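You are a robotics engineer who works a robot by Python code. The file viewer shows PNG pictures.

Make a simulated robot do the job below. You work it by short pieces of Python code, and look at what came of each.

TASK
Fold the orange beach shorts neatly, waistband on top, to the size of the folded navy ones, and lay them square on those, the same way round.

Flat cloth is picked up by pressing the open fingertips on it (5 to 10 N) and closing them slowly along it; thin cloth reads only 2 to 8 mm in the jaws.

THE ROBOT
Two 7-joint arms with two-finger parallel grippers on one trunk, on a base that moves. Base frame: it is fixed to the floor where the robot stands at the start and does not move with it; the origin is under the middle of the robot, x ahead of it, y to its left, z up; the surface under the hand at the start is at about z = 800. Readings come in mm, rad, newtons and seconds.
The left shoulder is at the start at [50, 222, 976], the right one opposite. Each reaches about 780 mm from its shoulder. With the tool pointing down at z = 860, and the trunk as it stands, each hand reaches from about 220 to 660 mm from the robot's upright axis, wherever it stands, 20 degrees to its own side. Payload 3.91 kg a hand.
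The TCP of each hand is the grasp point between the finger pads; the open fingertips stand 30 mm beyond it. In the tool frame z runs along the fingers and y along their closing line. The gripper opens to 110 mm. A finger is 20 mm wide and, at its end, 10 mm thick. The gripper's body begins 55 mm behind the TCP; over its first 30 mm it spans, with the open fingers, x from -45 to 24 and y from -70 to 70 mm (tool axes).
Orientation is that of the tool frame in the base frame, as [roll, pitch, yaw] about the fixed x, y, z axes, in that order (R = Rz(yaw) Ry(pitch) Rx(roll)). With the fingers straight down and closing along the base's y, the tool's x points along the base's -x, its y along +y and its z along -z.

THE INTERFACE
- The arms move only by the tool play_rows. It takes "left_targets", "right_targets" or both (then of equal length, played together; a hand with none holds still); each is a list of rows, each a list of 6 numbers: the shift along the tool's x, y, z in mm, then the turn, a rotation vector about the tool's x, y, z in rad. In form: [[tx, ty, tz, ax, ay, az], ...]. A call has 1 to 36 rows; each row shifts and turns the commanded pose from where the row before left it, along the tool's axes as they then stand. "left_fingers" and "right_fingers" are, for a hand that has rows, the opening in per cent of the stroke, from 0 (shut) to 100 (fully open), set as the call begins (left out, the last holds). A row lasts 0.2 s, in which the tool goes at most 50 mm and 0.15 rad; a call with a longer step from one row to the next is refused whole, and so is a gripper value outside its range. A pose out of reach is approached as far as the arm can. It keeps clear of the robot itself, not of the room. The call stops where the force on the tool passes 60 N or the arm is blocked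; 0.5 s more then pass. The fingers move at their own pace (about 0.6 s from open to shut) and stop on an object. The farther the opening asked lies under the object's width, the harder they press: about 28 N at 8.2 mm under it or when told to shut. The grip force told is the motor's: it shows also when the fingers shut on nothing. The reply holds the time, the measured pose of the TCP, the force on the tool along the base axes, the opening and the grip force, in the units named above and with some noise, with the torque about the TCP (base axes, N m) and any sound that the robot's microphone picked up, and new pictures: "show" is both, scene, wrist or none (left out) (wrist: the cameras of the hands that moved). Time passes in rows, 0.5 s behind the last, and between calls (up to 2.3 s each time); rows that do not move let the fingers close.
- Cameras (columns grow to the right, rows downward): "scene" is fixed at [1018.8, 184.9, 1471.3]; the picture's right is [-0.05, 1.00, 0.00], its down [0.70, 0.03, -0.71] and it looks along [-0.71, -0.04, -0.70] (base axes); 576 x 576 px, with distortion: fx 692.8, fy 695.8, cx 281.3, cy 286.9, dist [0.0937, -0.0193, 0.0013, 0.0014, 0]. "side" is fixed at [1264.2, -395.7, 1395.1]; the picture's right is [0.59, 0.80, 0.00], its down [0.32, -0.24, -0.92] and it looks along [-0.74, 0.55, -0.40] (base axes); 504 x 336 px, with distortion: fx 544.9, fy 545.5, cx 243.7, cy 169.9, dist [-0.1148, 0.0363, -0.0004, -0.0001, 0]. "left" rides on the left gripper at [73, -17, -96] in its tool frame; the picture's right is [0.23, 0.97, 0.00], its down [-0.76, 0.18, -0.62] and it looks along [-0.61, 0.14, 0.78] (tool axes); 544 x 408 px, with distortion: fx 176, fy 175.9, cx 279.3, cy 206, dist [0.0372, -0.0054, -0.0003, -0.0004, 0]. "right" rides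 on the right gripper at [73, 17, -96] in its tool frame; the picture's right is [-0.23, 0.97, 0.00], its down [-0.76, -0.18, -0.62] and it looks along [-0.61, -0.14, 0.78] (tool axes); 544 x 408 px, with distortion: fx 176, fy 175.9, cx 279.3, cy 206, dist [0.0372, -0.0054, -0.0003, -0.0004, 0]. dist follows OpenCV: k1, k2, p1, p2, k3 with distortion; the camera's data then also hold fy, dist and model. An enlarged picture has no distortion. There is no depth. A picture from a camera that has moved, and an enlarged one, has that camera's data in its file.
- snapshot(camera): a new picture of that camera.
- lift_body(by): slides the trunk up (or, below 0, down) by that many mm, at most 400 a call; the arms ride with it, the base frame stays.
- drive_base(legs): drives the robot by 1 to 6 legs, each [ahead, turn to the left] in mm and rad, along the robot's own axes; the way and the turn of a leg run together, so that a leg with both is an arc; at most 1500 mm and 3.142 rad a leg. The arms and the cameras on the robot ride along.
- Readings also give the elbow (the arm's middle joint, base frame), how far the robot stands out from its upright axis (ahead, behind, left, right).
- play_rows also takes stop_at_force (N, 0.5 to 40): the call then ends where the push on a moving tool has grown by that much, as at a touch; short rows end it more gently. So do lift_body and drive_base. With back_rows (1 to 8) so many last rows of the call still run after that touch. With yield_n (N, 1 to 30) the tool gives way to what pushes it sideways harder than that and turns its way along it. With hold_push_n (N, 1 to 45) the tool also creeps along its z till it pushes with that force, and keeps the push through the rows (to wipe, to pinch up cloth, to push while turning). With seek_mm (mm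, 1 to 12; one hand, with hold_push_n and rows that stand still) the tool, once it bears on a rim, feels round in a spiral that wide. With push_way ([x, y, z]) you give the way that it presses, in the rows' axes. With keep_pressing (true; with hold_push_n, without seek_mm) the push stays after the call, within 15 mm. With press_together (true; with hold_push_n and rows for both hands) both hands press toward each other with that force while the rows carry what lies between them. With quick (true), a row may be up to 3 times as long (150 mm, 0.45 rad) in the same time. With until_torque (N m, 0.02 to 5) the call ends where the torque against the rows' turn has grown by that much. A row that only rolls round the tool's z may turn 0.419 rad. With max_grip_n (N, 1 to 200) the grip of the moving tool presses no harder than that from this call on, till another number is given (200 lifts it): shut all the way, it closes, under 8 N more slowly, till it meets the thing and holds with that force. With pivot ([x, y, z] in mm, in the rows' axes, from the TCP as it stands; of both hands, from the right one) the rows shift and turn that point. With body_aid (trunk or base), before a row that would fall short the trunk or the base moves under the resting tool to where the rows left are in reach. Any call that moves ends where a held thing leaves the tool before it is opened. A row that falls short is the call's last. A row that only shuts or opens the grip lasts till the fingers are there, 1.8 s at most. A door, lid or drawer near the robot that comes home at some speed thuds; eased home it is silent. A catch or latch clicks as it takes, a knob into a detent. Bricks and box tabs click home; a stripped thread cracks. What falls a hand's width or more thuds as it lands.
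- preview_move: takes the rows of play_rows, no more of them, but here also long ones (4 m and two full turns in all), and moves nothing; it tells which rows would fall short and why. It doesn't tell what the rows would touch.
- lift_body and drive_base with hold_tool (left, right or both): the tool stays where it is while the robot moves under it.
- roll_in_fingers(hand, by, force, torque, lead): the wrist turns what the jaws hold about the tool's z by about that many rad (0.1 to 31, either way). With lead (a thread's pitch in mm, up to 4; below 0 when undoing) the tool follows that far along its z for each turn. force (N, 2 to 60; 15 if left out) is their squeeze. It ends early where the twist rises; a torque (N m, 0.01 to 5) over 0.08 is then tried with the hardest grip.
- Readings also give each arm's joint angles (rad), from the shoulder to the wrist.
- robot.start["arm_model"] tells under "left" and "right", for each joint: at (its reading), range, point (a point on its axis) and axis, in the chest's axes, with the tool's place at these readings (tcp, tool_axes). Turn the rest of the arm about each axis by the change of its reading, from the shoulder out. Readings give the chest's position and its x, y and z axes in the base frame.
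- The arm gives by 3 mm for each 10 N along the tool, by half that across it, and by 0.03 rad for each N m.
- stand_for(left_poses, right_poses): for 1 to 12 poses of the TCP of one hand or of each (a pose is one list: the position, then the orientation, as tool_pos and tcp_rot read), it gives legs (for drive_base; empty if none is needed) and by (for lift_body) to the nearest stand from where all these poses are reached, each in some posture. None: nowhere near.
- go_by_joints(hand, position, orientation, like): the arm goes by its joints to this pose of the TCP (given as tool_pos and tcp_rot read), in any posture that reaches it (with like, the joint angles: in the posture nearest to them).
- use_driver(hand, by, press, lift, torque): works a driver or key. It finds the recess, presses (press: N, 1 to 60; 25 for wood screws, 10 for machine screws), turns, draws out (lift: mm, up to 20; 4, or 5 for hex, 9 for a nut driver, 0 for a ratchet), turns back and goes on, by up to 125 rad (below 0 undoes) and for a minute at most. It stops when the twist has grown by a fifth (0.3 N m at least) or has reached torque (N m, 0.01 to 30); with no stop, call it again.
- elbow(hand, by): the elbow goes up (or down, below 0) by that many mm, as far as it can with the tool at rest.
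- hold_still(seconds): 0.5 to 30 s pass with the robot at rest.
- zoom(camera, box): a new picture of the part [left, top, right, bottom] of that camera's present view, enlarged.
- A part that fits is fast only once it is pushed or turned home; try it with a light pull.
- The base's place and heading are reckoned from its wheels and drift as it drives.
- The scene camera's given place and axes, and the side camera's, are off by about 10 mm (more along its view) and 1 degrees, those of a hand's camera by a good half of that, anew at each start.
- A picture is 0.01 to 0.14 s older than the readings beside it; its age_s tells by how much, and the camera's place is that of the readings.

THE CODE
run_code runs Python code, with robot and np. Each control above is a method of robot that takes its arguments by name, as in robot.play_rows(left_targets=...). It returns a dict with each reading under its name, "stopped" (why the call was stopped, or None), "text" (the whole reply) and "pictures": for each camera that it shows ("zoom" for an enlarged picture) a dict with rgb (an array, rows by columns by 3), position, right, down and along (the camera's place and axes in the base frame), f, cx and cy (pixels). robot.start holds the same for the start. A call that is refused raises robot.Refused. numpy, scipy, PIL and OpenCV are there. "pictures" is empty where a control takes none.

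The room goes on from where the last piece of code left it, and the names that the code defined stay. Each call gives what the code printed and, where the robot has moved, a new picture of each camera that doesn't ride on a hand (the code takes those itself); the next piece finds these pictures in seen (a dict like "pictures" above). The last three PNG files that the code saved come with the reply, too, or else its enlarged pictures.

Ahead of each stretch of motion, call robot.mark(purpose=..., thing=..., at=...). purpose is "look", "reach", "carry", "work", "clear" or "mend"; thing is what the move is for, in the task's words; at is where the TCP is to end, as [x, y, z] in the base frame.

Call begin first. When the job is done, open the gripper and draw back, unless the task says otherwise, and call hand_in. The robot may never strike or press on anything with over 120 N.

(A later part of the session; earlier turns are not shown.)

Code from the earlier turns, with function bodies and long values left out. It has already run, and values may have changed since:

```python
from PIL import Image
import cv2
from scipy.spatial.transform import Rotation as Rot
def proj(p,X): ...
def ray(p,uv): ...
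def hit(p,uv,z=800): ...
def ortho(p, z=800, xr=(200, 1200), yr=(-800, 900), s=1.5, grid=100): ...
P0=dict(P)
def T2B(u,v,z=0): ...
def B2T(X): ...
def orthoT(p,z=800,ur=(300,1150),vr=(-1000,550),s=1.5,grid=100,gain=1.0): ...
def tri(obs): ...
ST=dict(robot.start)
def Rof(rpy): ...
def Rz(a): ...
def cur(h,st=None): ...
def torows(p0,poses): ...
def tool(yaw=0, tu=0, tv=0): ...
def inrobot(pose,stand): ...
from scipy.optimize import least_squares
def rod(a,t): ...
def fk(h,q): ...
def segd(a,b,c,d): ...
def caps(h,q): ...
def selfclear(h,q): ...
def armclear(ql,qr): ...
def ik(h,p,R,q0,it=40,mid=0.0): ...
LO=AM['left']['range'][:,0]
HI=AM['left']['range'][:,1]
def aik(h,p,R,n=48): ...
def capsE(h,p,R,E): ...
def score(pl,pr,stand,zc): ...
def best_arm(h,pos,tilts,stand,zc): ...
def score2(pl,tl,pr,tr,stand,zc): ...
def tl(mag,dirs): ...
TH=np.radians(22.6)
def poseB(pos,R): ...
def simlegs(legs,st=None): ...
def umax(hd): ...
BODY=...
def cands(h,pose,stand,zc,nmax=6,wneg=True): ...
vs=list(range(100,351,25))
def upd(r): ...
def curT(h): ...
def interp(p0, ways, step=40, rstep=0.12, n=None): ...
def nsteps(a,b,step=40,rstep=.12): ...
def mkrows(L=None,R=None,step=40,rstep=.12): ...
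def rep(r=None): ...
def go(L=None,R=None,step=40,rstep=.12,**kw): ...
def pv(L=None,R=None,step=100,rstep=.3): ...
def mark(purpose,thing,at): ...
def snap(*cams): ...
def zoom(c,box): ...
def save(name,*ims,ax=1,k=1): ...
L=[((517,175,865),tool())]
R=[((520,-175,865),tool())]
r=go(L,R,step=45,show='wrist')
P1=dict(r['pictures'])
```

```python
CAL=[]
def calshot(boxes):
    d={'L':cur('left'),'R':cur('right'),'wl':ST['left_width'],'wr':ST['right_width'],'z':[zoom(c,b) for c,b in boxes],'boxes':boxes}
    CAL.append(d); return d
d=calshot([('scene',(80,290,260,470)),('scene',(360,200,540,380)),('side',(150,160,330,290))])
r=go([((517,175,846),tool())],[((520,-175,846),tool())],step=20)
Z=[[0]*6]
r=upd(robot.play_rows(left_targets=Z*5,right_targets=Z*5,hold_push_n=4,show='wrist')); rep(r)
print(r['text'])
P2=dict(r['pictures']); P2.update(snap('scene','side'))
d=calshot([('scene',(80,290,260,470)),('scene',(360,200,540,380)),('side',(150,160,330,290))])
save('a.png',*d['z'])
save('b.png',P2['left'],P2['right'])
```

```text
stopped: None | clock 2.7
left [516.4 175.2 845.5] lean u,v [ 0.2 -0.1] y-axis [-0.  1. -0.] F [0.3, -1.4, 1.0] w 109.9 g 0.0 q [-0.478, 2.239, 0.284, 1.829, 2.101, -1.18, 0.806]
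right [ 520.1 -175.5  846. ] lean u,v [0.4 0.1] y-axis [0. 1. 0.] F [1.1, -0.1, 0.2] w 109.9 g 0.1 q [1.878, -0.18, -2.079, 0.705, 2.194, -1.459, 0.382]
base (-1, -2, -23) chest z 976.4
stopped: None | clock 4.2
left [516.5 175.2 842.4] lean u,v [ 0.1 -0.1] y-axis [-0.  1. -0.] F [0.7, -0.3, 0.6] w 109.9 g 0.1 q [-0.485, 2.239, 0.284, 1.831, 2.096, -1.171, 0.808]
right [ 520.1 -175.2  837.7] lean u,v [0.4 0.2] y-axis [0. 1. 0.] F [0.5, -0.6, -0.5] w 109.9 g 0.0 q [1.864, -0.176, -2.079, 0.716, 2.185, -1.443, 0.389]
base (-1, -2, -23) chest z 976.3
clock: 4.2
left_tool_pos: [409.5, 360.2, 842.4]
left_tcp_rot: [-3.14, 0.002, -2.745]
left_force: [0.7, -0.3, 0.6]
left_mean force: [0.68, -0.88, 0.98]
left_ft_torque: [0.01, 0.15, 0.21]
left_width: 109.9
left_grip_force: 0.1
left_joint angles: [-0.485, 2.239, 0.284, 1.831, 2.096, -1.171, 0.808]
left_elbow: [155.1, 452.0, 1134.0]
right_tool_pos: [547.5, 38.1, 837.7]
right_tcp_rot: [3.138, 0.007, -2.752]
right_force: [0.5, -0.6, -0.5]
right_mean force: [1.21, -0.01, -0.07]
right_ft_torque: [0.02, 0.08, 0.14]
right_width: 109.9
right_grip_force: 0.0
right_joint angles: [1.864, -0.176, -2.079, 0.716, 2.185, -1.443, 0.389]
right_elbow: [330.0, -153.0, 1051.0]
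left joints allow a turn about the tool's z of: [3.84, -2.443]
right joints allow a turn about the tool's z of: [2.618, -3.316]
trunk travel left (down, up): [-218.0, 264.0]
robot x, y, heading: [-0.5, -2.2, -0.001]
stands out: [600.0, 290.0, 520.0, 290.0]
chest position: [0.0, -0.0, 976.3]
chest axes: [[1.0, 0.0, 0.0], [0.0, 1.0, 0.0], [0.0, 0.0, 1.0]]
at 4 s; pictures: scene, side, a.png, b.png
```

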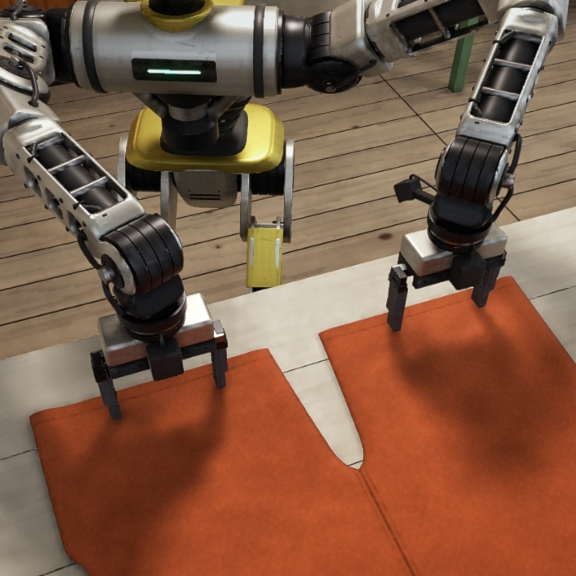

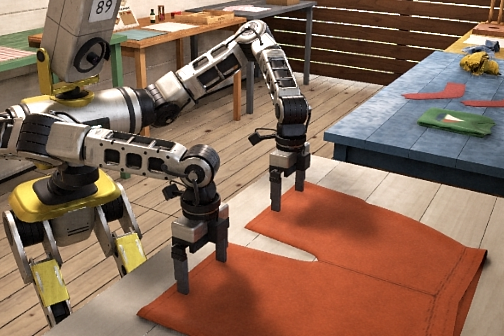

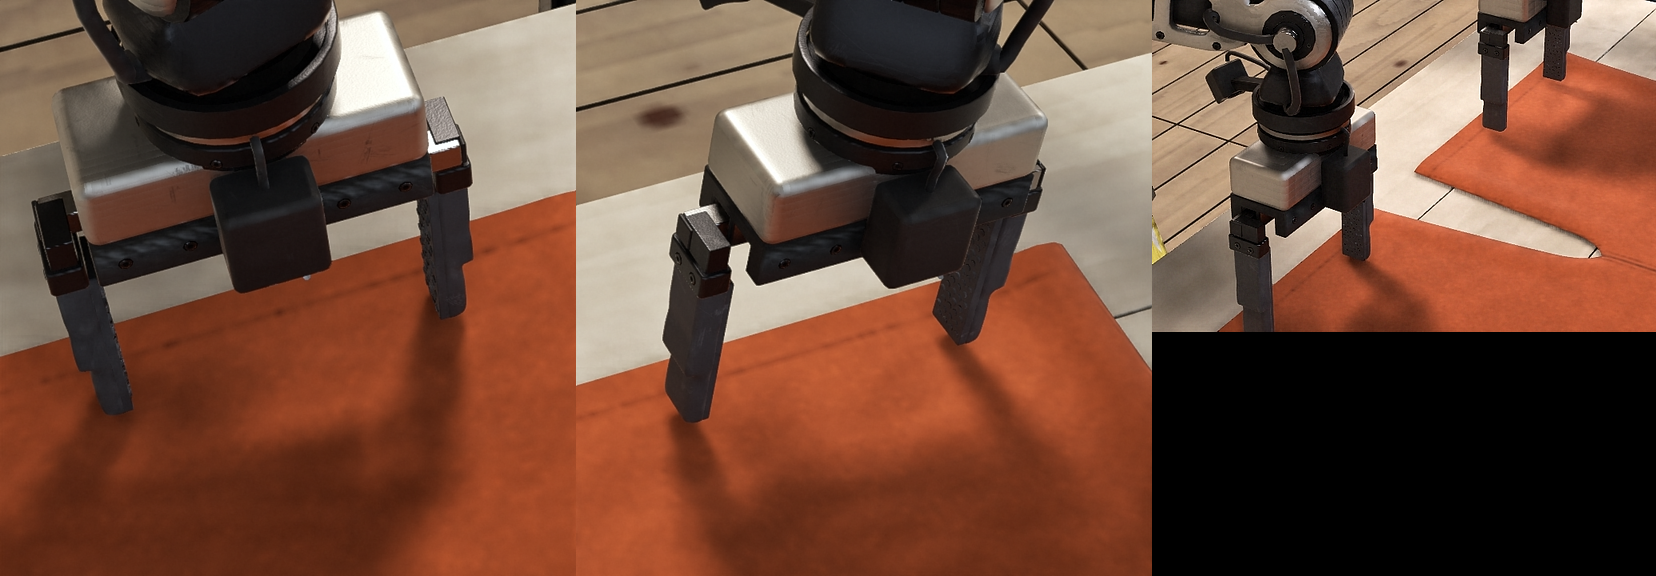

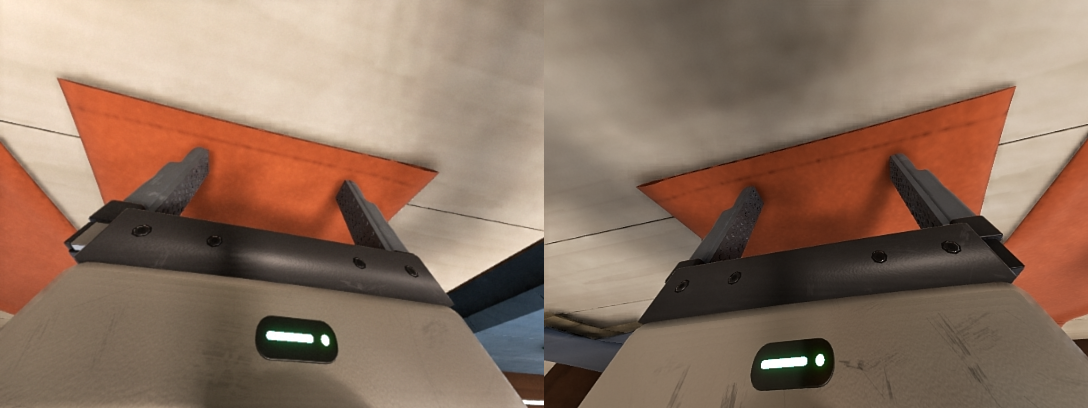

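```python
r=upd(robot.play_rows(left_targets=[[0,0,3,0,0,0]]*2+Z*6,right_targets=[[0,0,1,0,0,0]]*2+Z*6,hold_push_n=6,show='wrist')); rep(r)
print(r.get('left_mean force'),r.get('right_mean force'),r['left_ft_torque'],r['right_ft_torque'])
P2=dict(r['pictures']); P2.update(snap('scene','side'))
d=calshot([('scene',(80,290,260,470)),('scene',(360,200,540,380)),('side',(150,170,330,310))])
save('a.png',*d['z'])
```

```text
stopped: None | clock 6.0
left [516.4 175.1 832.5] lean u,v [ 0.  -0.1] y-axis [-0.  1. -0.] F [-0.6, 1.0, 5.8] w 109.9 g 0.1 q [-0.515, 2.238, 0.283, 1.831, 2.086, -1.148, 0.812]
right [ 520.1 -175.   832.4] lean u,v [0.6 0. ] y-axis [0. 1. 0.] F [0.2, 0.5, 6.5] w 109.9 g 0.0 q [1.854, -0.175, -2.079, 0.721, 2.173, -1.431, 0.394]
base (-1, -2, -23) chest z 976.4
[0.24, 0.78, 3.58] [-0.15, 0.42, 6.32] [-0.01, 0.07, 0.08] [-0.07, 0.05, 0.13]
at 6 s; pictures: scene, side, a.png
```

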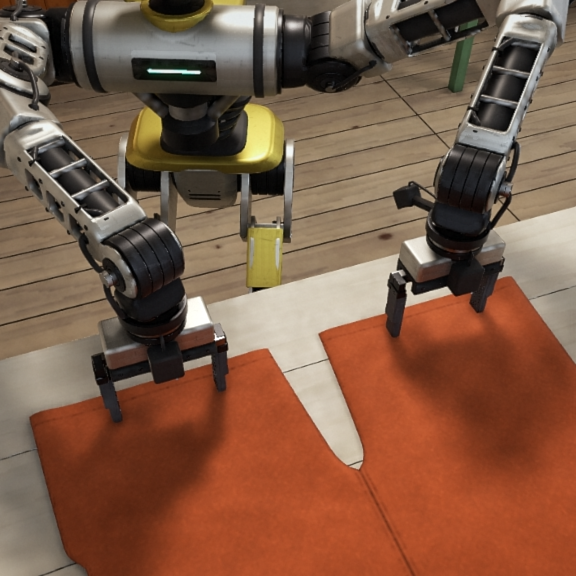

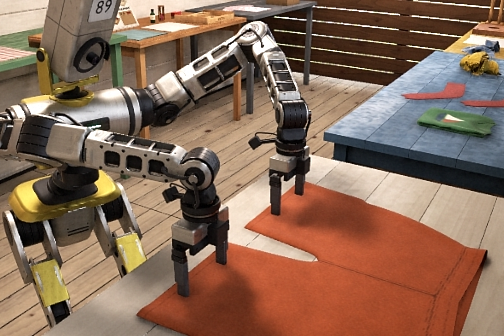

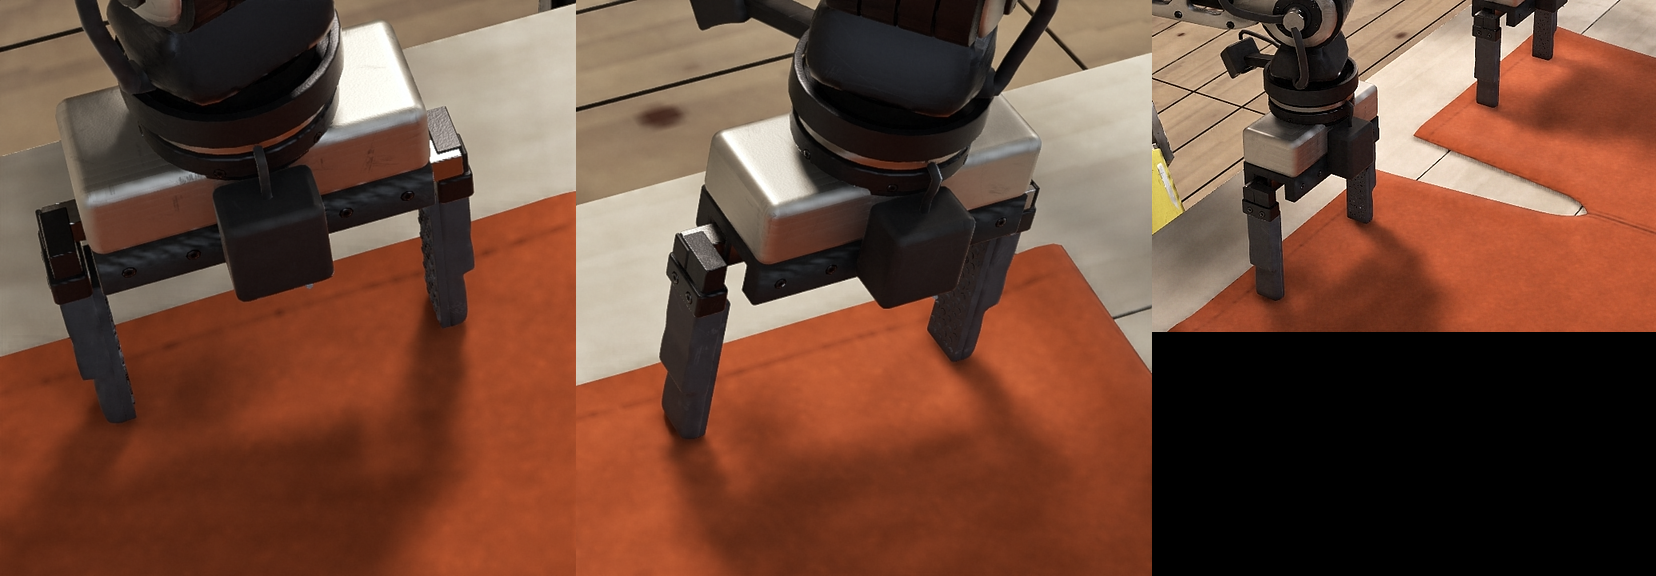

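```python
mark('work','orange beach shorts (draw nearer to reach the waistband)',(428,175,832))
r=upd(robot.play_rows(left_targets=[[10,0,0,0,0,0]]*3,right_targets=[[10,0,0,0,0,0]]*3,hold_push_n=5,show='wrist')); rep(r)
P3=dict(r['pictures']); P3.update(snap('scene','side'))
save('a.png',P3['left'],P3['right'],k=1.5)
save('b.png',orthoT(P3['scene'],ur=(330,1030),vr=(-400,400),s=1.2),orthoT(P3['side'],ur=(330,1030),vr=(-400,400),s=1.2))
```

```text
stopped: None | clock 7.0
left [487.6 174.8 832.4] lean u,v [ 0.3 -0.1] y-axis [-0.  1. -0.] F [3.9, 0.2, 5.2] w 109.9 g 0.1 q [-0.414, 2.203, 0.229, 1.963, 2.042, -1.14, 0.892]
right [ 491.4 -175.8  832.5] lean u,v [ 0.8 -0. ] y-axis [ 0.  1. -0.] F [4.1, 1.2, 5.5] w 109.9 g 0.2 q [1.925, -0.056, -2.066, 1.004, 2.152, -1.353, 0.52]
base (-1, -2, -23) chest z 976.4
at 7 s; pictures: scene, side, a.png, b.png
```

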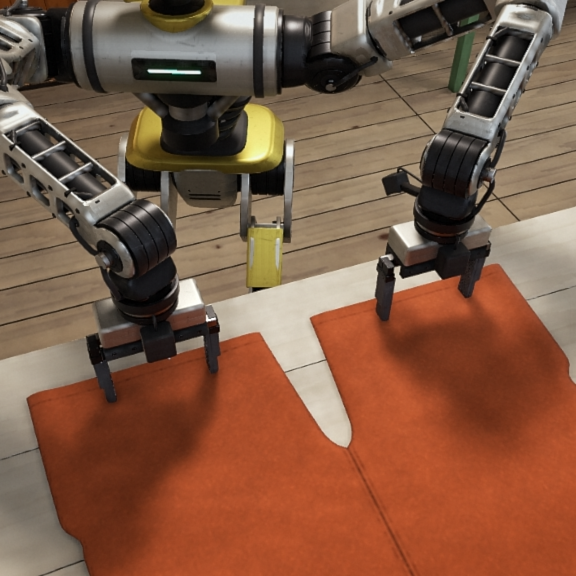

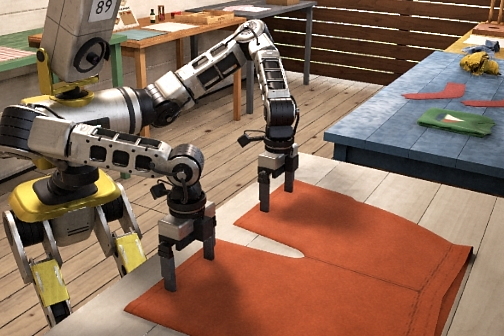

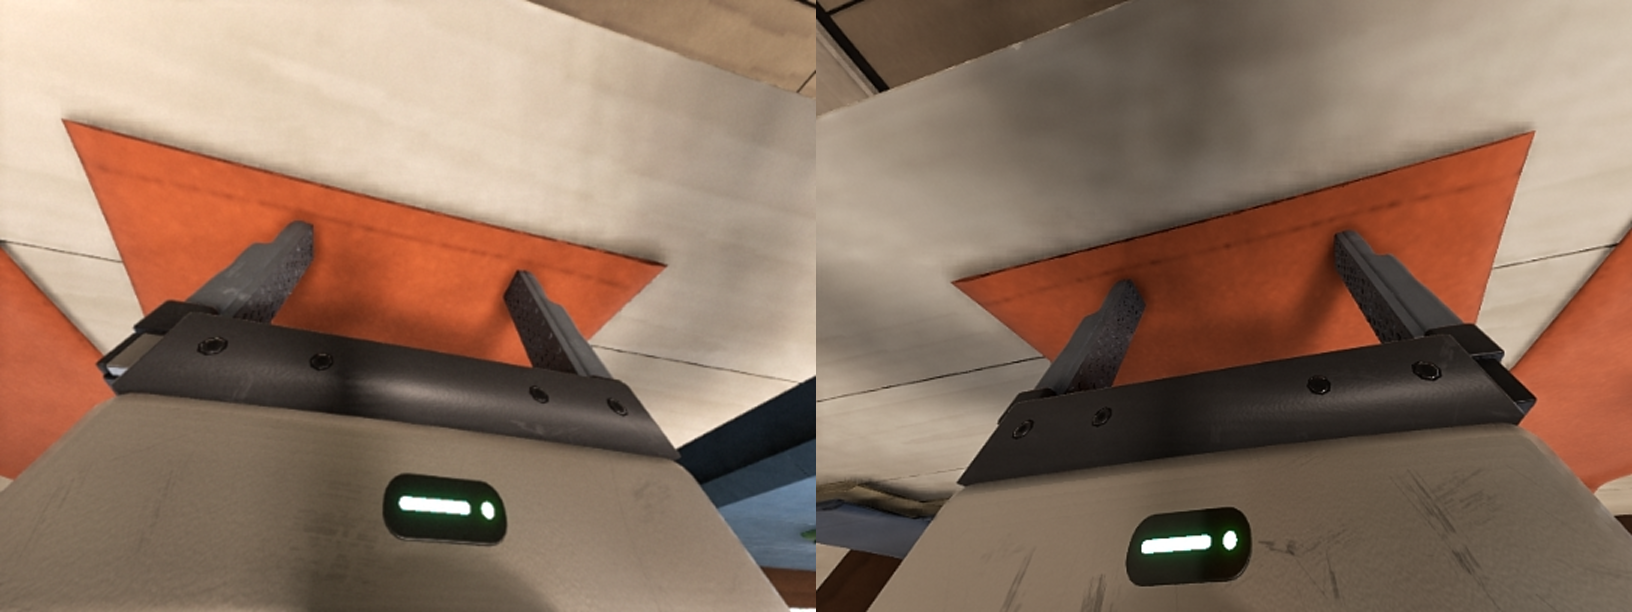

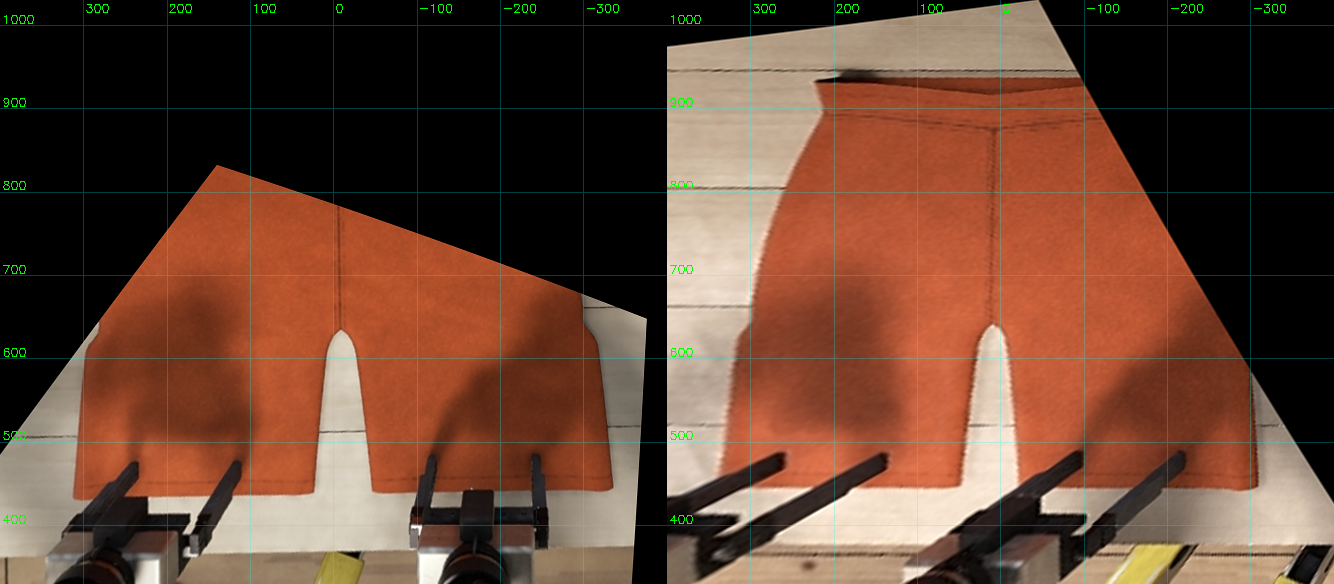

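```python
for c in ('left','right'):
    pass
print('edge left cam',B2T(hit(P3['left'],[[420,5],[543,64]])).round(1))
print('edge right cam',B2T(hit(P3['right'],[[2,76],[190,2]])).round(1))
r=upd(robot.play_rows(left_targets=[[12.4,0,0,0,0,0]]*5,right_targets=[[12.4,0,0,0,0,0]]*5,hold_push_n=5,show='wrist')); rep(r)
P4=dict(r['pictures']); P4.update(snap('scene','side'))
d=calshot([('scene',(60,240,240,420)),('scene',(330,150,510,330)),('side',(120,160,300,300))])
save('a.png',np.vstack([orthoT(P4['left'],ur=(300,600),vr=(-400,400),s=.8,grid=50),orthoT(P4['right'],ur=(300,600),vr=(-400,400),s=.8,grid=50)]))
save('b.png',orthoT(P4['scene'],ur=(330,1030),vr=(-400,400),s=1.2),orthoT(P4['side'],ur=(330,1030),vr=(-400,400),s=1.2))
save('c.png',*d['z'])
```

```text
edge left cam [[380.9 218.2 800. ]
 [385.6 298.6 800. ]]
edge right cam [[ 392.6 -310.7  800. ]
 [ 390.3 -194.2  800. ]]
stopped: None | clock 8.5
left [426.6 175.1 832.2] lean u,v [ 0.2 -0.2] y-axis [-0.  1. -0.] F [3.5, 1.9, 6.1] w 109.9 g 0.1 q [-0.201, 2.145, 0.105, 2.211, 1.974, -1.145, 1.038]
right [ 429.6 -175.8  832.6] lean u,v [0.8 0.1] y-axis [0. 1. 0.] F [4.3, 1.5, 4.7] w 109.9 g 0.1 q [2.028, 0.112, -2.058, 1.412, 2.105, -1.253, 0.714]
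base (-1, -2, -23) chest z 976.3
at 9 s; pictures: scene, side, a.png, b.png, c.png
```

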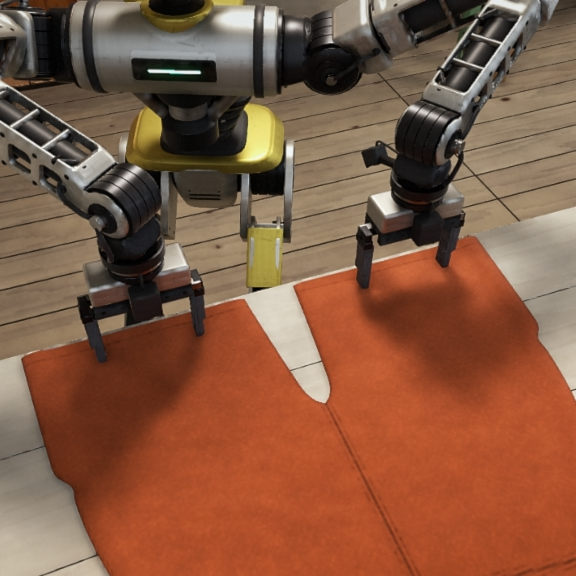

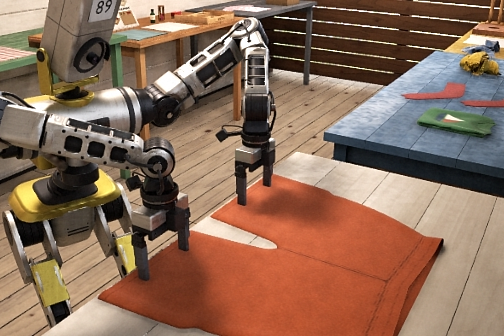

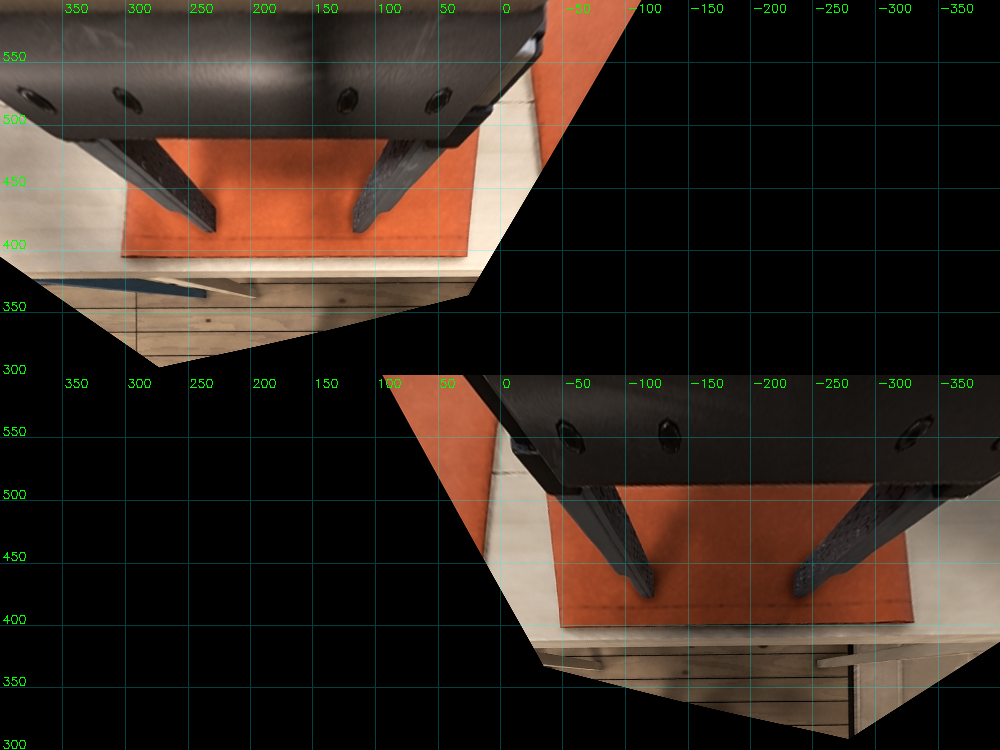

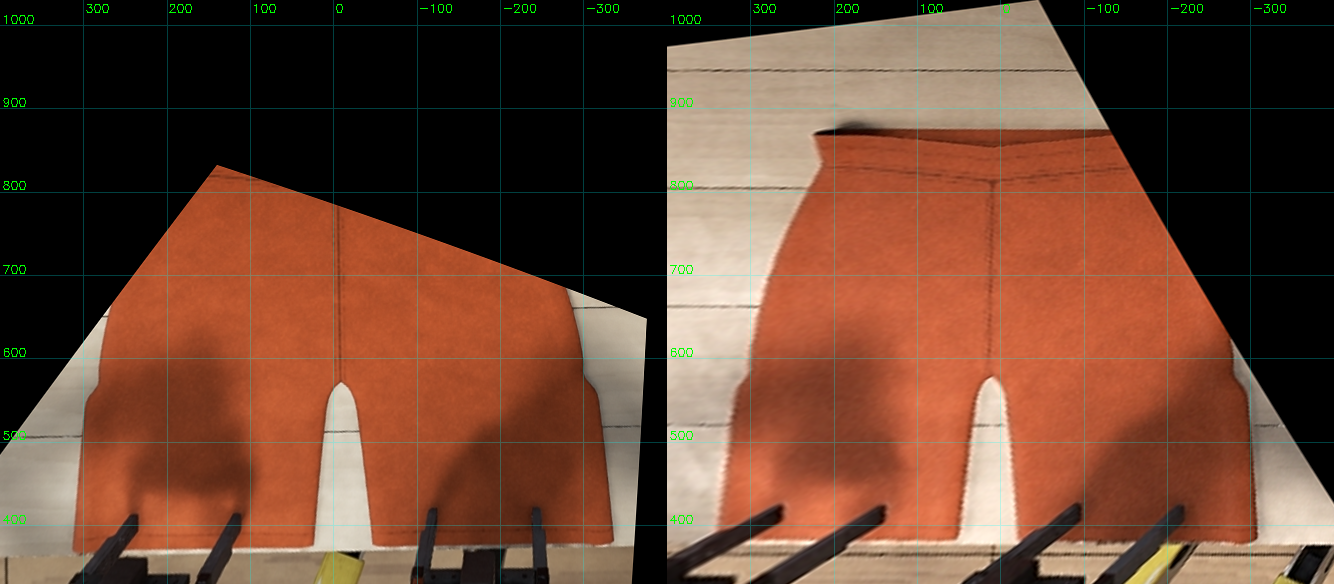

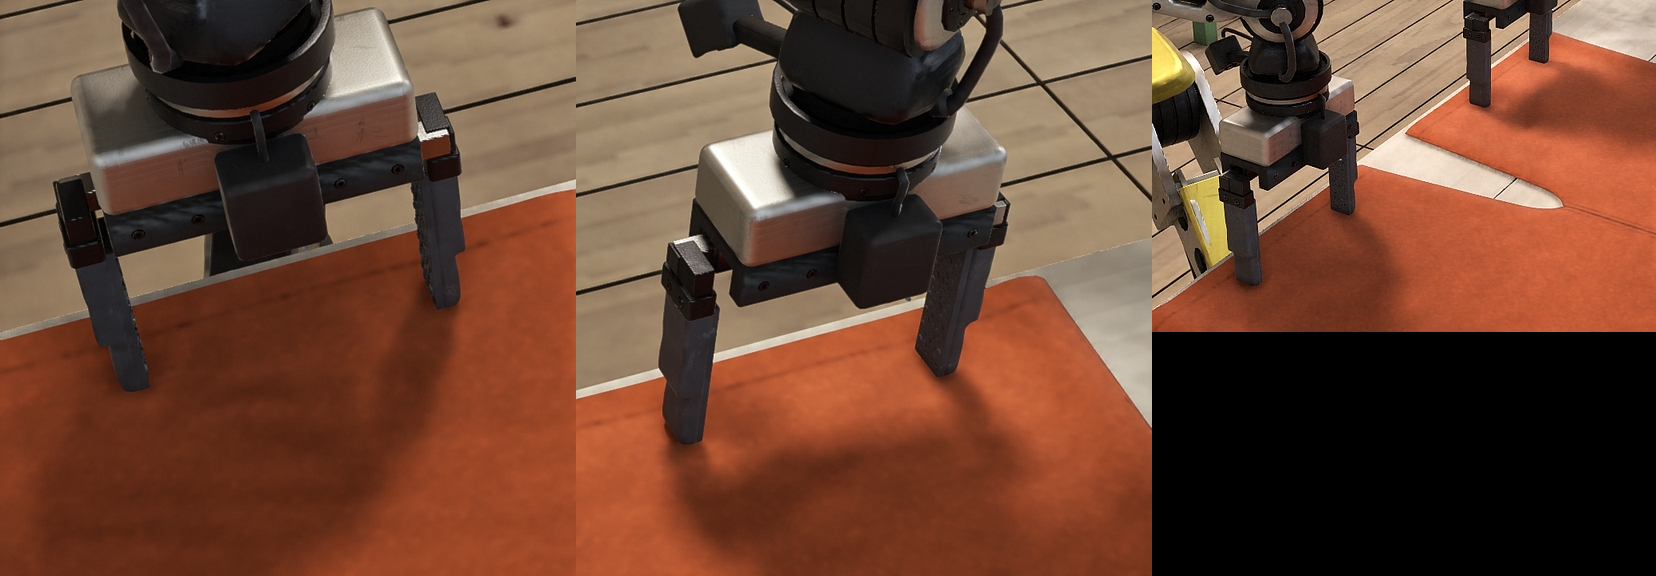

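```python
def omask(rgb,k=1):
    im=cv2.resize(rgb,None,fx=k,fy=k,interpolation=cv2.INTER_CUBIC).astype(float) if k!=1 else rgb.astype(float)
    return (((im[...,0]-im[...,1])/(im[...,0]+8))>0.33)&(im[...,0]>70)
def corner(p,uv,rad=14):
    k=4;m=omask(p['rgb'],k); c=(np.array(uv,float)+.5)*k-.5
    ys,xs=np.nonzero(m); d=np.hypot(xs-c[0],ys-c[1]); s=d<rad*k; pts=np.c_[xs[s],ys[s]]
    dirn=c-pts.mean(0); dirn/=np.linalg.norm(dirn); sc=pts@dirn
    return (pts[sc>sc.max()-1.5].mean(0)+.5)/k-.5
OBS=[] # (cam, picture, point id or xyz, uv, sigma px)
def addc(cam,p,d):
    for n,uv in d.items():
        c=corner(p,uv) if n[:2] in('Ro','Ri','Li','Lo') else np.array(uv,float)
        OBS.append((cam,p,n,c,1.0))
addc('left',P0['left'],dict(Ro=(92,175),Li=(223,154.5),Lo=(340,135),cr=(234,213.5),FL=(447.3,57.3)))
addc('right',P0['right'],dict(Ro=(255.5,191),Ri=(353,125.5),Li=(387,102.5)))
addc('left',P1['left'],dict(Li=(89,75),Lo=(422,160)))
addc('right',P1['right'],dict(Ro=(118,170),Ri=(437,88)))
addc('left',P2['left'],dict(Li=(42,80),Lo=(443,177)))
addc('right',P2['right'],dict(Ro=(90,187),Ri=(478,87)))
addc('scene',P0['scene'],dict(Ro=(30,415),Ri=(267,348),Li=(319,333),Lo=(512,276),cr=(359,468.5)))
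addc('side',P0['side'],dict(Ro=(137,314),Ri=(226,242),Li=(245,226),Lo=(300,179),cr=(317.5,260),FL=(297,152)))
def tip(pose,x,y): return pose[0]+pose[1]@[x,y,30]
for d,px in ((CAL[-1],[[(137,388),(446,305)],[(116,442),(371,375)],[(100,285),(196,214),(331,106),(390,62)]]),(CAL[-2],[[(123,420),(453,324)],[(117,436),(384,359)],[(121,299),(211,222),(338,107),(395,60)]])):
    for uv,y in zip(px[0],(-60,60)): OBS.append(('scene',d['z'][0],tip(d['R'],-8,y),np.array(uv,float),3))
    for uv,y in zip(px[1],(-60,60)): OBS.append(('scene',d['z'][1],tip(d['L'],-8,y),np.array(uv,float),3))
    for uv,y,h in zip(px[2],(-64,56,-64,56),'RRLL'): OBS.append(('side',d['z'][2],tip(d[h],-4,y),np.array(uv,float),3))
s0=robot.start
for uv,y,h in (((57,117),-60,'right'),((178,124),60,'right'),((380,74),-60,'left'),((494,82),60,'left')): OBS.append(('scene',P0['scene'],tip(cur(h,s0),-8,y),np.array(uv,float),2.5))
# fingertips in the hand cameras (near edge of the tip, inner face)
for uv,y in (((208.3,149.5),-55),((345.5,180.7),55)): OBS.append(('left',P0['left'],tip(cur('left',s0),8,y),np.array(uv,float),2))
for uv,y in (((210.5,187.5),-55),((346.3,156),55)): OBS.append(('right',P0['right'],tip(cur('right',s0),8,y),np.array(uv,float),2))
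CAMS=['scene','side','left','right']
def corr(p,x):
    M=np.stack([p['right'],p['down'],p['along']],1); q=dict(p)
    q['position']=p['position']+M@x[:3]; N=M@Rot.from_rotvec(x[3:]).as_matrix(); q['right'],q['down'],q['along']=N.T
    return q
names=['Ro','Ri','Li','Lo','cr','FL']; init=[(488,-330),(488,-46),(485,26),(485,306),(672,-9),(382,490)]
def pt(x,n):
    i=names.index(n); return T2B(x[24+2*i],x[25+2*i],800 if n=='FL' else 802.5)
def resid(x):
    r=[]
    for cam,p,n,uv,s in OBS:
        i=CAMS.index(cam); X=pt(x,n) if isinstance(n,str) else n
        r+=list((proj(corr(p,x[6*i:6*i+6]),X)-uv)/s)
    sig=np.r_[[[7,7,12,.012,.012,.012]]*2+[[3.5,3.5,5,.007,.007,.007]]*2].ravel()
    return np.r_[r,x[:24]/sig]
sol=least_squares(resid,np.r_[np.zeros(24),np.ravel(init)],loss='soft_l1',f_scale=1.5)
XC={c:sol.x[6*i:6*i+6] for i,c in enumerate(CAMS)}
for c in CAMS: print(c,XC[c][:3].round(1),np.degrees(XC[c][3:]).round(2))
print(dict(zip(names,sol.x[24:].reshape(-1,2).round(1).tolist())))
rr=resid(sol.x)[:2*len(OBS)].reshape(-1,2)
for o,e in zip(OBS,rr): print(o[0],o[2] if isinstance(o[2],str) else 'tip',(e*o[4]).round(1),end=' | ')
def C(p,c): return corr(p,XC[c])
save('a.png',orthoT(C(P4['scene'],'scene'),802.5,ur=(330,950),vr=(-400,400),s=1.1,grid=50),orthoT(C(P4['side'],'side'),802.5,ur=(330,950),vr=(-400,400),s=1.1,grid=50))
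```

```text
scene [-1.   1.6  6.1] [-0.59  0.55  0.22]
side [ 1.4  1.5 -6.7] [-0.38 -0.37 -0.63]
left [ 0.5  3.4 -1.7] [ 0.22 -0.02 -0.13]
right [ 1.3 -1.  -2.2] [0.24 0.06 0.8 ]
{'Ro': [488.8, -325.8], 'Ri': [487.5, -45.1], 'Li': [487.2, 26.1], 'Lo': [485.5, 306.5], 'cr': [675.7, -6.6], 'FL': [384.6, 485.5]}
left Ro [-0.3 -0.6] | left Li [-0.1 -0. ] | left Lo [ 0.7 -0.3] | left cr [0.  0.2] | left FL [0.1 0.3] | right Ro [-0.7  0.2] | right Ri [-0.4  0.2] | right Li [ 0.5 -0.4] | left Li [0.2 0.2] | left Lo [ 0.1 -0.8] | right Ro [ 0.6 -0.5] | right Ri [-0.2 -0.5] | left Li [-0.4 -0. ] | left Lo [-0.1 -0.3] | right Ro [-0.2 -0.5] | right Ri [0.4 0.4] | scene Ro [0.4 1.3] | scene Ri [-0.7  0.1] | scene Li [-0.  -0.1] | scene Lo [0.3 2.4] | scene cr [-0.1 -0. ] | side Ro [0.2 1.8] | side Ri [ 1.2 -0.3] | side Li [0.1 0.3] | side Lo [1.1 1.3] | side cr [ 0.2 -0.3] | side FL [-0.5 -0.3] | scene tip [ 1.6 -0.8] | scene tip [ 0.2 -0. ] | scene tip [-0.3  0. ] | scene tip [-2.7 -0.4] | side tip [-0.5 -1.6] | side tip [-2.9 -0.9] | side tip [-0.6  0.3] | side tip [-1.1  0.7] | scene tip [ 0.4 -2.4] | scene tip [-1.5 -1.2] | scene tip [1.8 0.1] | scene tip [ 0.7 -0.7] | side tip [-0.1 -1.4] | side tip [-1.  -0.8] | side tip [ 0.3 -1.1] | side tip [-2.1 -1.1] | scene tip [-0.7  1.4] | scene tip [-1.7 -1.3] | scene tip [1.2 1.7] | scene tip [ 0.6 -5. ] | left tip [2.  3.9] | left tip [-1.4  1.8] | right tip [0.5 1.2] | right tip [-1.7  2.9] |
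at 9 s; pictures: a.png
```

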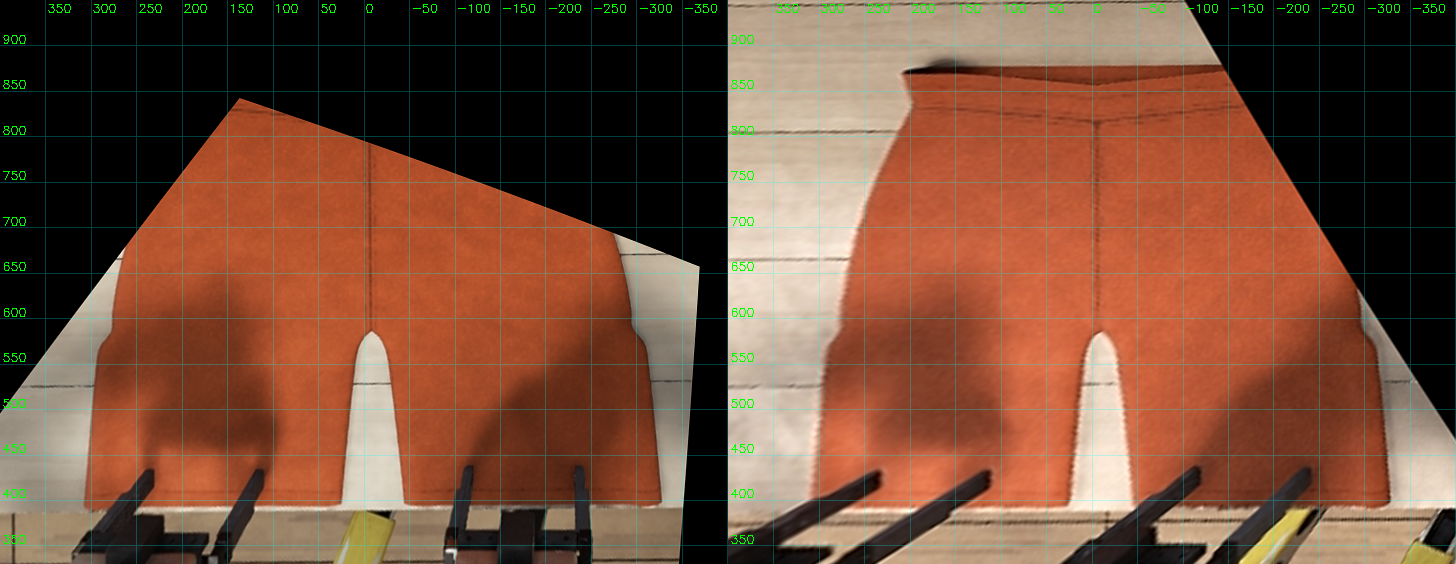

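```python
res3=set()
for z in (850,1000,1350):
 for v in range(200,801,50):
  for u in range(400,850,50):
    for yaw in (0,-45):
        d=Rz(np.radians(yaw))@[0,180,0]
        r=robot.stand_for(left_poses=[poseB((u+d[0],v+d[1],z),tool(yaw))],right_poses=[poseB((u-d[0],v-d[1],z),tool(yaw))])
        if r.get('legs') is not None: res3.add(simlegs(r['legs'])+(r['by'],))
print(sorted([x for x in res3 if x[1]>150 and x[0]>80]))
print('blue corner',[B2T(hit(C(P0['side'],'side'),[[325,133]],z)).round() for z in (700,750,800)])
print('blue leg foot',B2T(hit(C(P0['left'],'left'),[[382,64]],0)).round(),'white leg foot',B2T(hit(C(P0['left'],'left'),[[324,76]],0)).round())
print('wall foot',B2T(hit(C(P0['left'],'left'),[[20,37],[85,117]],0)).round())
```

```text
[(85, 206, -23, 0.0), (85, 206, -23, 100.0), (92, 610, -38, 0.0), (92, 610, -38, 100.0), (92, 610, -38, 200.0), (92, 610, -23, 0.0), (92, 610, -23, 100.0), (92, 610, -23, 200.0), (92, 610, -8, 0.0), (92, 610, -8, 100.0), (92, 610, -8, 200.0), (92, 610, 7, 0.0), (92, 610, 7, 100.0), (92, 610, 7, 200.0), (108, 846, -38, 0.0), (108, 846, -38, 100.0), (108, 846, -38, 200.0), (108, 846, -23, 200.0), (108, 846, -8, 0.0), (108, 846, -8, 200.0), (114, 275, -38, 200.0), (114, 275, -23, 0.0), (114, 275, -23, 100.0), (114, 275, -23, 200.0), (114, 275, -8, 0.0), (114, 275, -8, 100.0), (114, 275, -8, 200.0), (114, 275, 7, 0.0), (114, 275, 7, 100.0), (114, 275, 7, 200.0), (138, 915, -38, 100.0), (138, 915, -38, 200.0), (138, 915, -8, 0.0), (138, 915, -8, 100.0), (138, 915, -8, 200.0), (154, 177, -23, 0.0), (154, 177, -23, 100.0), (154, 177, -23, 200.0), (154, 177, -8, 0.0), (154, 177, -8, 100.0), (154, 177, -8, 200.0), (154, 177, 7, 200.0), (167, 985, -8, 100.0)]
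blue corner [array([[285., 936., 700.]]), array([[338., 807., 750.]]), array([[391., 679., 800.]])]
blue leg foot [[434. 721.   0.]] white leg foot [[432. 421.   0.]]
wall foot [[   61. -1048.     0.]
 [  418. -1039.     0.]]
at 9 s; pictures: scene, side
```

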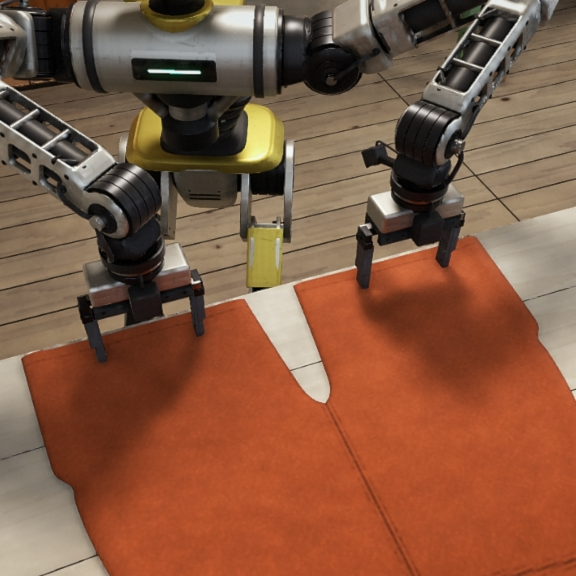

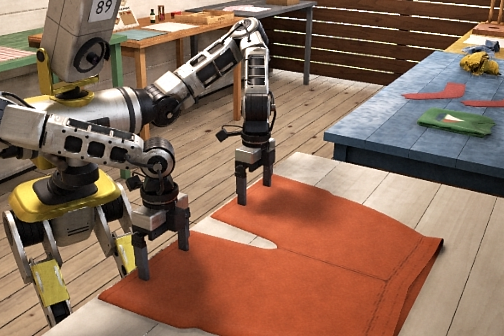

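```python
z=zoom('left',(300,0,544,183))
zc_=C(z,'left')
save('a.png',z,k=1.6)
save('b.png',orthoT(zc_,0,ur=(200,700),vr=(200,900),s=1,grid=50),orthoT(C(P0['left'],'left'),0,ur=(200,700),vr=(200,900),s=1,grid=50))
```

```text
at 9 s; pictures: a.png, b.png
```

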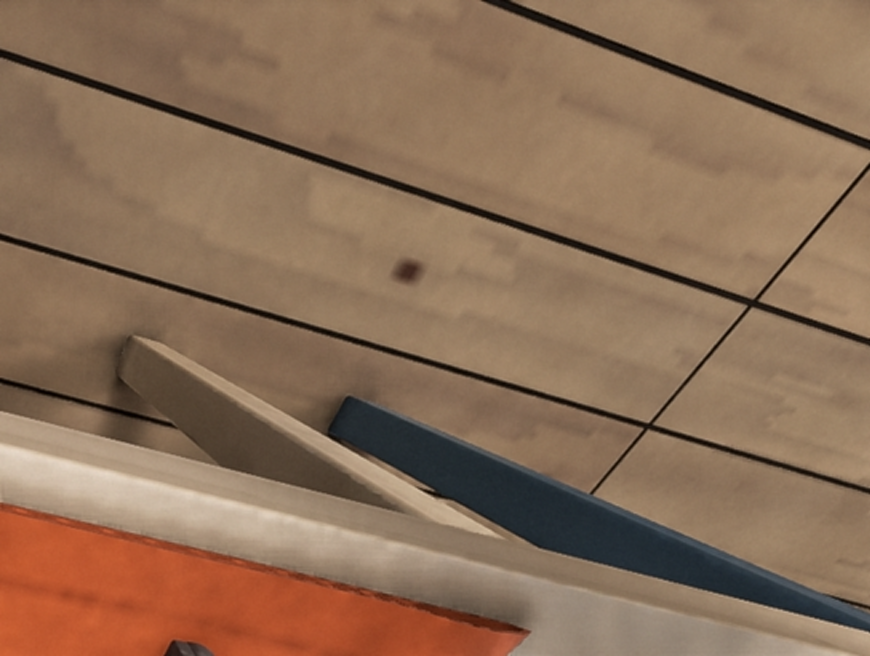

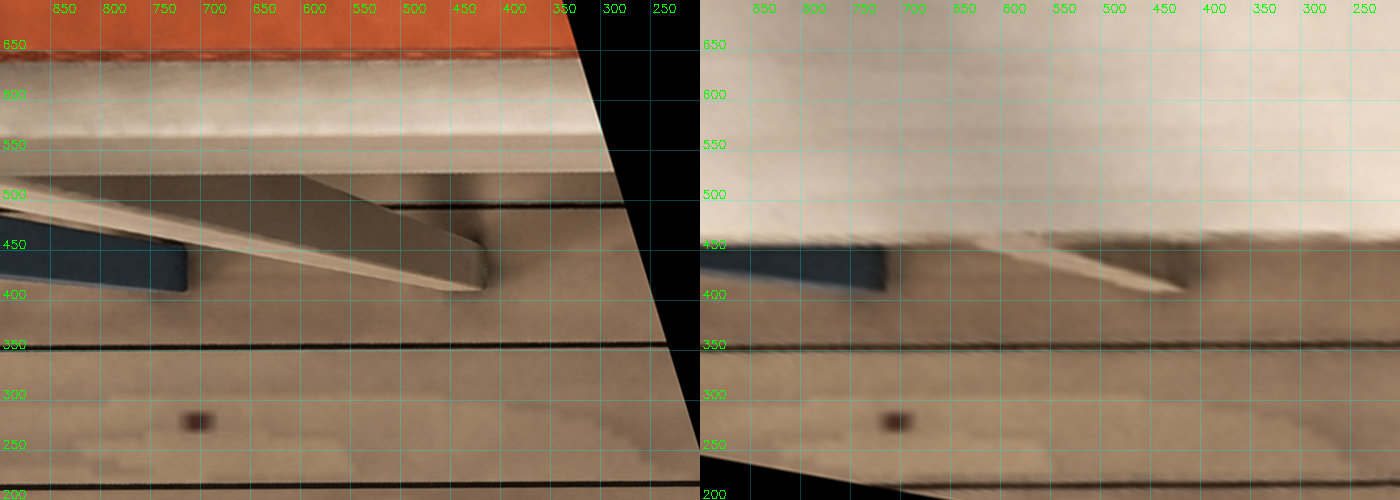

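```python
a=zoom('scene',(280,340,376,436)); b=zoom('scene',(20,440,116,536)); c=zoom('side',(385,220,469,276)); d_=zoom('right',(60,140,200,245))
save('a.png',a,b); save('b.png',c,d_,k=1.3)
```

```text
at 9 s; pictures: a.png, b.png
```

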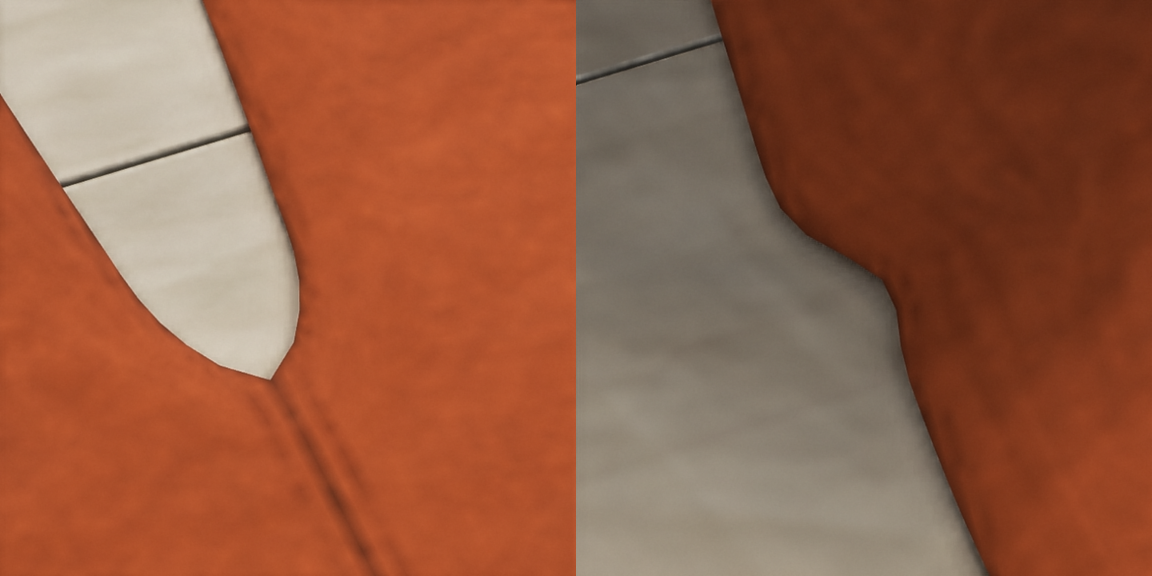

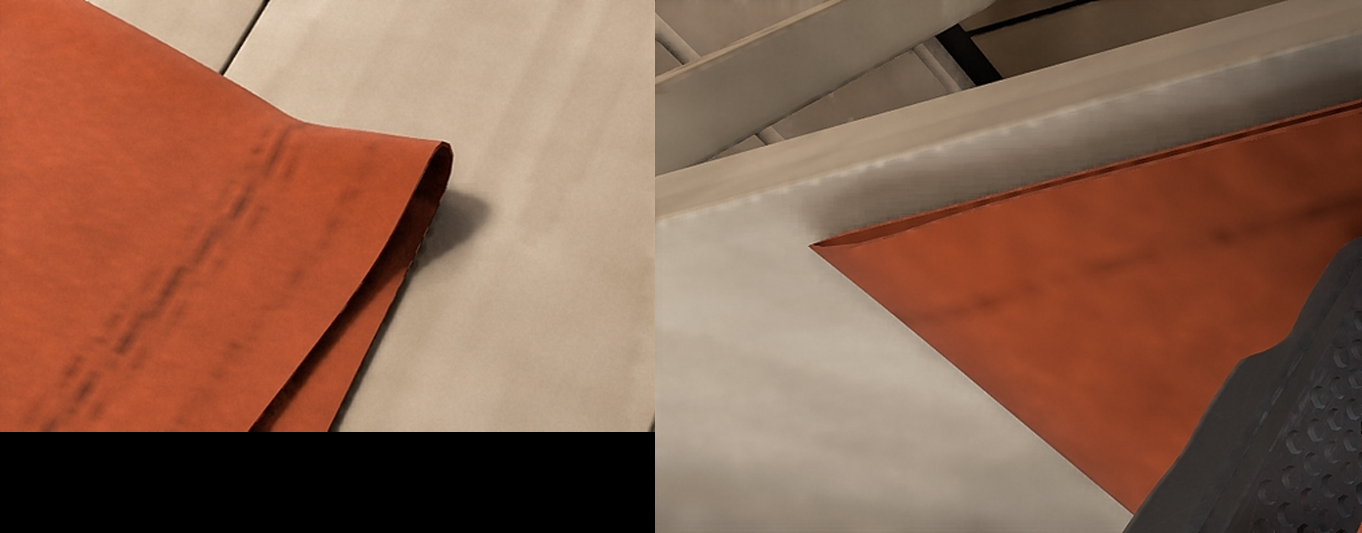

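```python
def baseT():
    x,y,h=ST['robot x, y, heading']; p=B2T([x,y,0]); return p[0],p[1],np.degrees(h-TH)
mark('clear','orange beach shorts',(427,175,1016))
r=upd(robot.lift_body(by=184)); rep(r)
legs=[[191,0],[0,np.radians(-68)],[-250,0],[0,np.radians(25.6)]]
print(simlegs(legs))
mark('reach','orange beach shorts (stand for the lengthwise fold)',(611,16,1016))
r=upd(robot.drive_base(legs=legs)); rep(r); print(r['text'][:400])
P5=snap('left','right','scene','side')
save('a.png',P5['left'],P5['right'],k=1.5)
save('b.png',orthoT(C(P5['left'],'left'),802.5,ur=(300,1100),vr=(-950,400),s=1.6),orthoT(C(P5['right'],'right'),802.5,ur=(300,1100),vr=(-950,400),s=1.6),ax=0)
```

```text
stopped: None | clock 11.6
left [ 424.6  175.4 1012.8] lean u,v [-0.3 -0. ] y-axis [-0.  1. -0.] F [0.0, 0.2, -0.6] w 109.9 g 0.0 q [-0.206, 2.149, 0.101, 2.217, 1.976, -1.141, 1.04]
right [ 428.3 -175.1 1013. ] lean u,v [0.4 0.1] y-axis [0. 1. 0.] F [1.8, 0.6, 0.0] w 109.9 g 0.0 q [2.03, 0.108, -2.066, 1.417, 2.115, -1.248, 0.712]
base (-1, -2, -23) chest z 1159.5
(178, 175, -65)
stopped: None | clock 19.1
left [ 611.3   27.9 1013.3] lean u,v [-0.2  0.3] y-axis [0.66 0.75 0.  ] F [0.4, 0.6, -1.9] w 109.9 g 0.0 q [-0.208, 2.149, 0.103, 2.215, 1.977, -1.145, 1.04]
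right [ 382.6 -237.3 1014. ] lean u,v [ 0.4 -0.2] y-axis [0.66 0.75 0.  ] F [-0.5, -1.4, 0.9] w 109.9 g 0.0 q [2.03, 0.11, -2.063, 1.415, 2.114, -1.25, 0.714]
base (180, 177, -64) chest z 1159.5
clock: 19.1
left_tool_pos: [553.6, 260.7, 1013.3]
left_tcp_rot: [3.14, -0.005, 2.815]
left_force: [0.4, 0.6, -1.9]
left_ft_torque: [-0.06, 0.2, 0.08]
left_width: 109.9
left_grip_force: 0.0
left_joint angles: [-0.208, 2.149, 0.103, 2.215, 1.977, -1.145, 1.04]
left_elbow: [483.0, 516.0, 1316.0]
right_tool_pos: [444.4, -72.1, 1014.0]
right_tcp_rot: [3.14, 0.007, 2.81]
right_force: [-0.5, -1.4, 0.9]
r
at 19 s; pictures: scene, side, a.png, b.png
```

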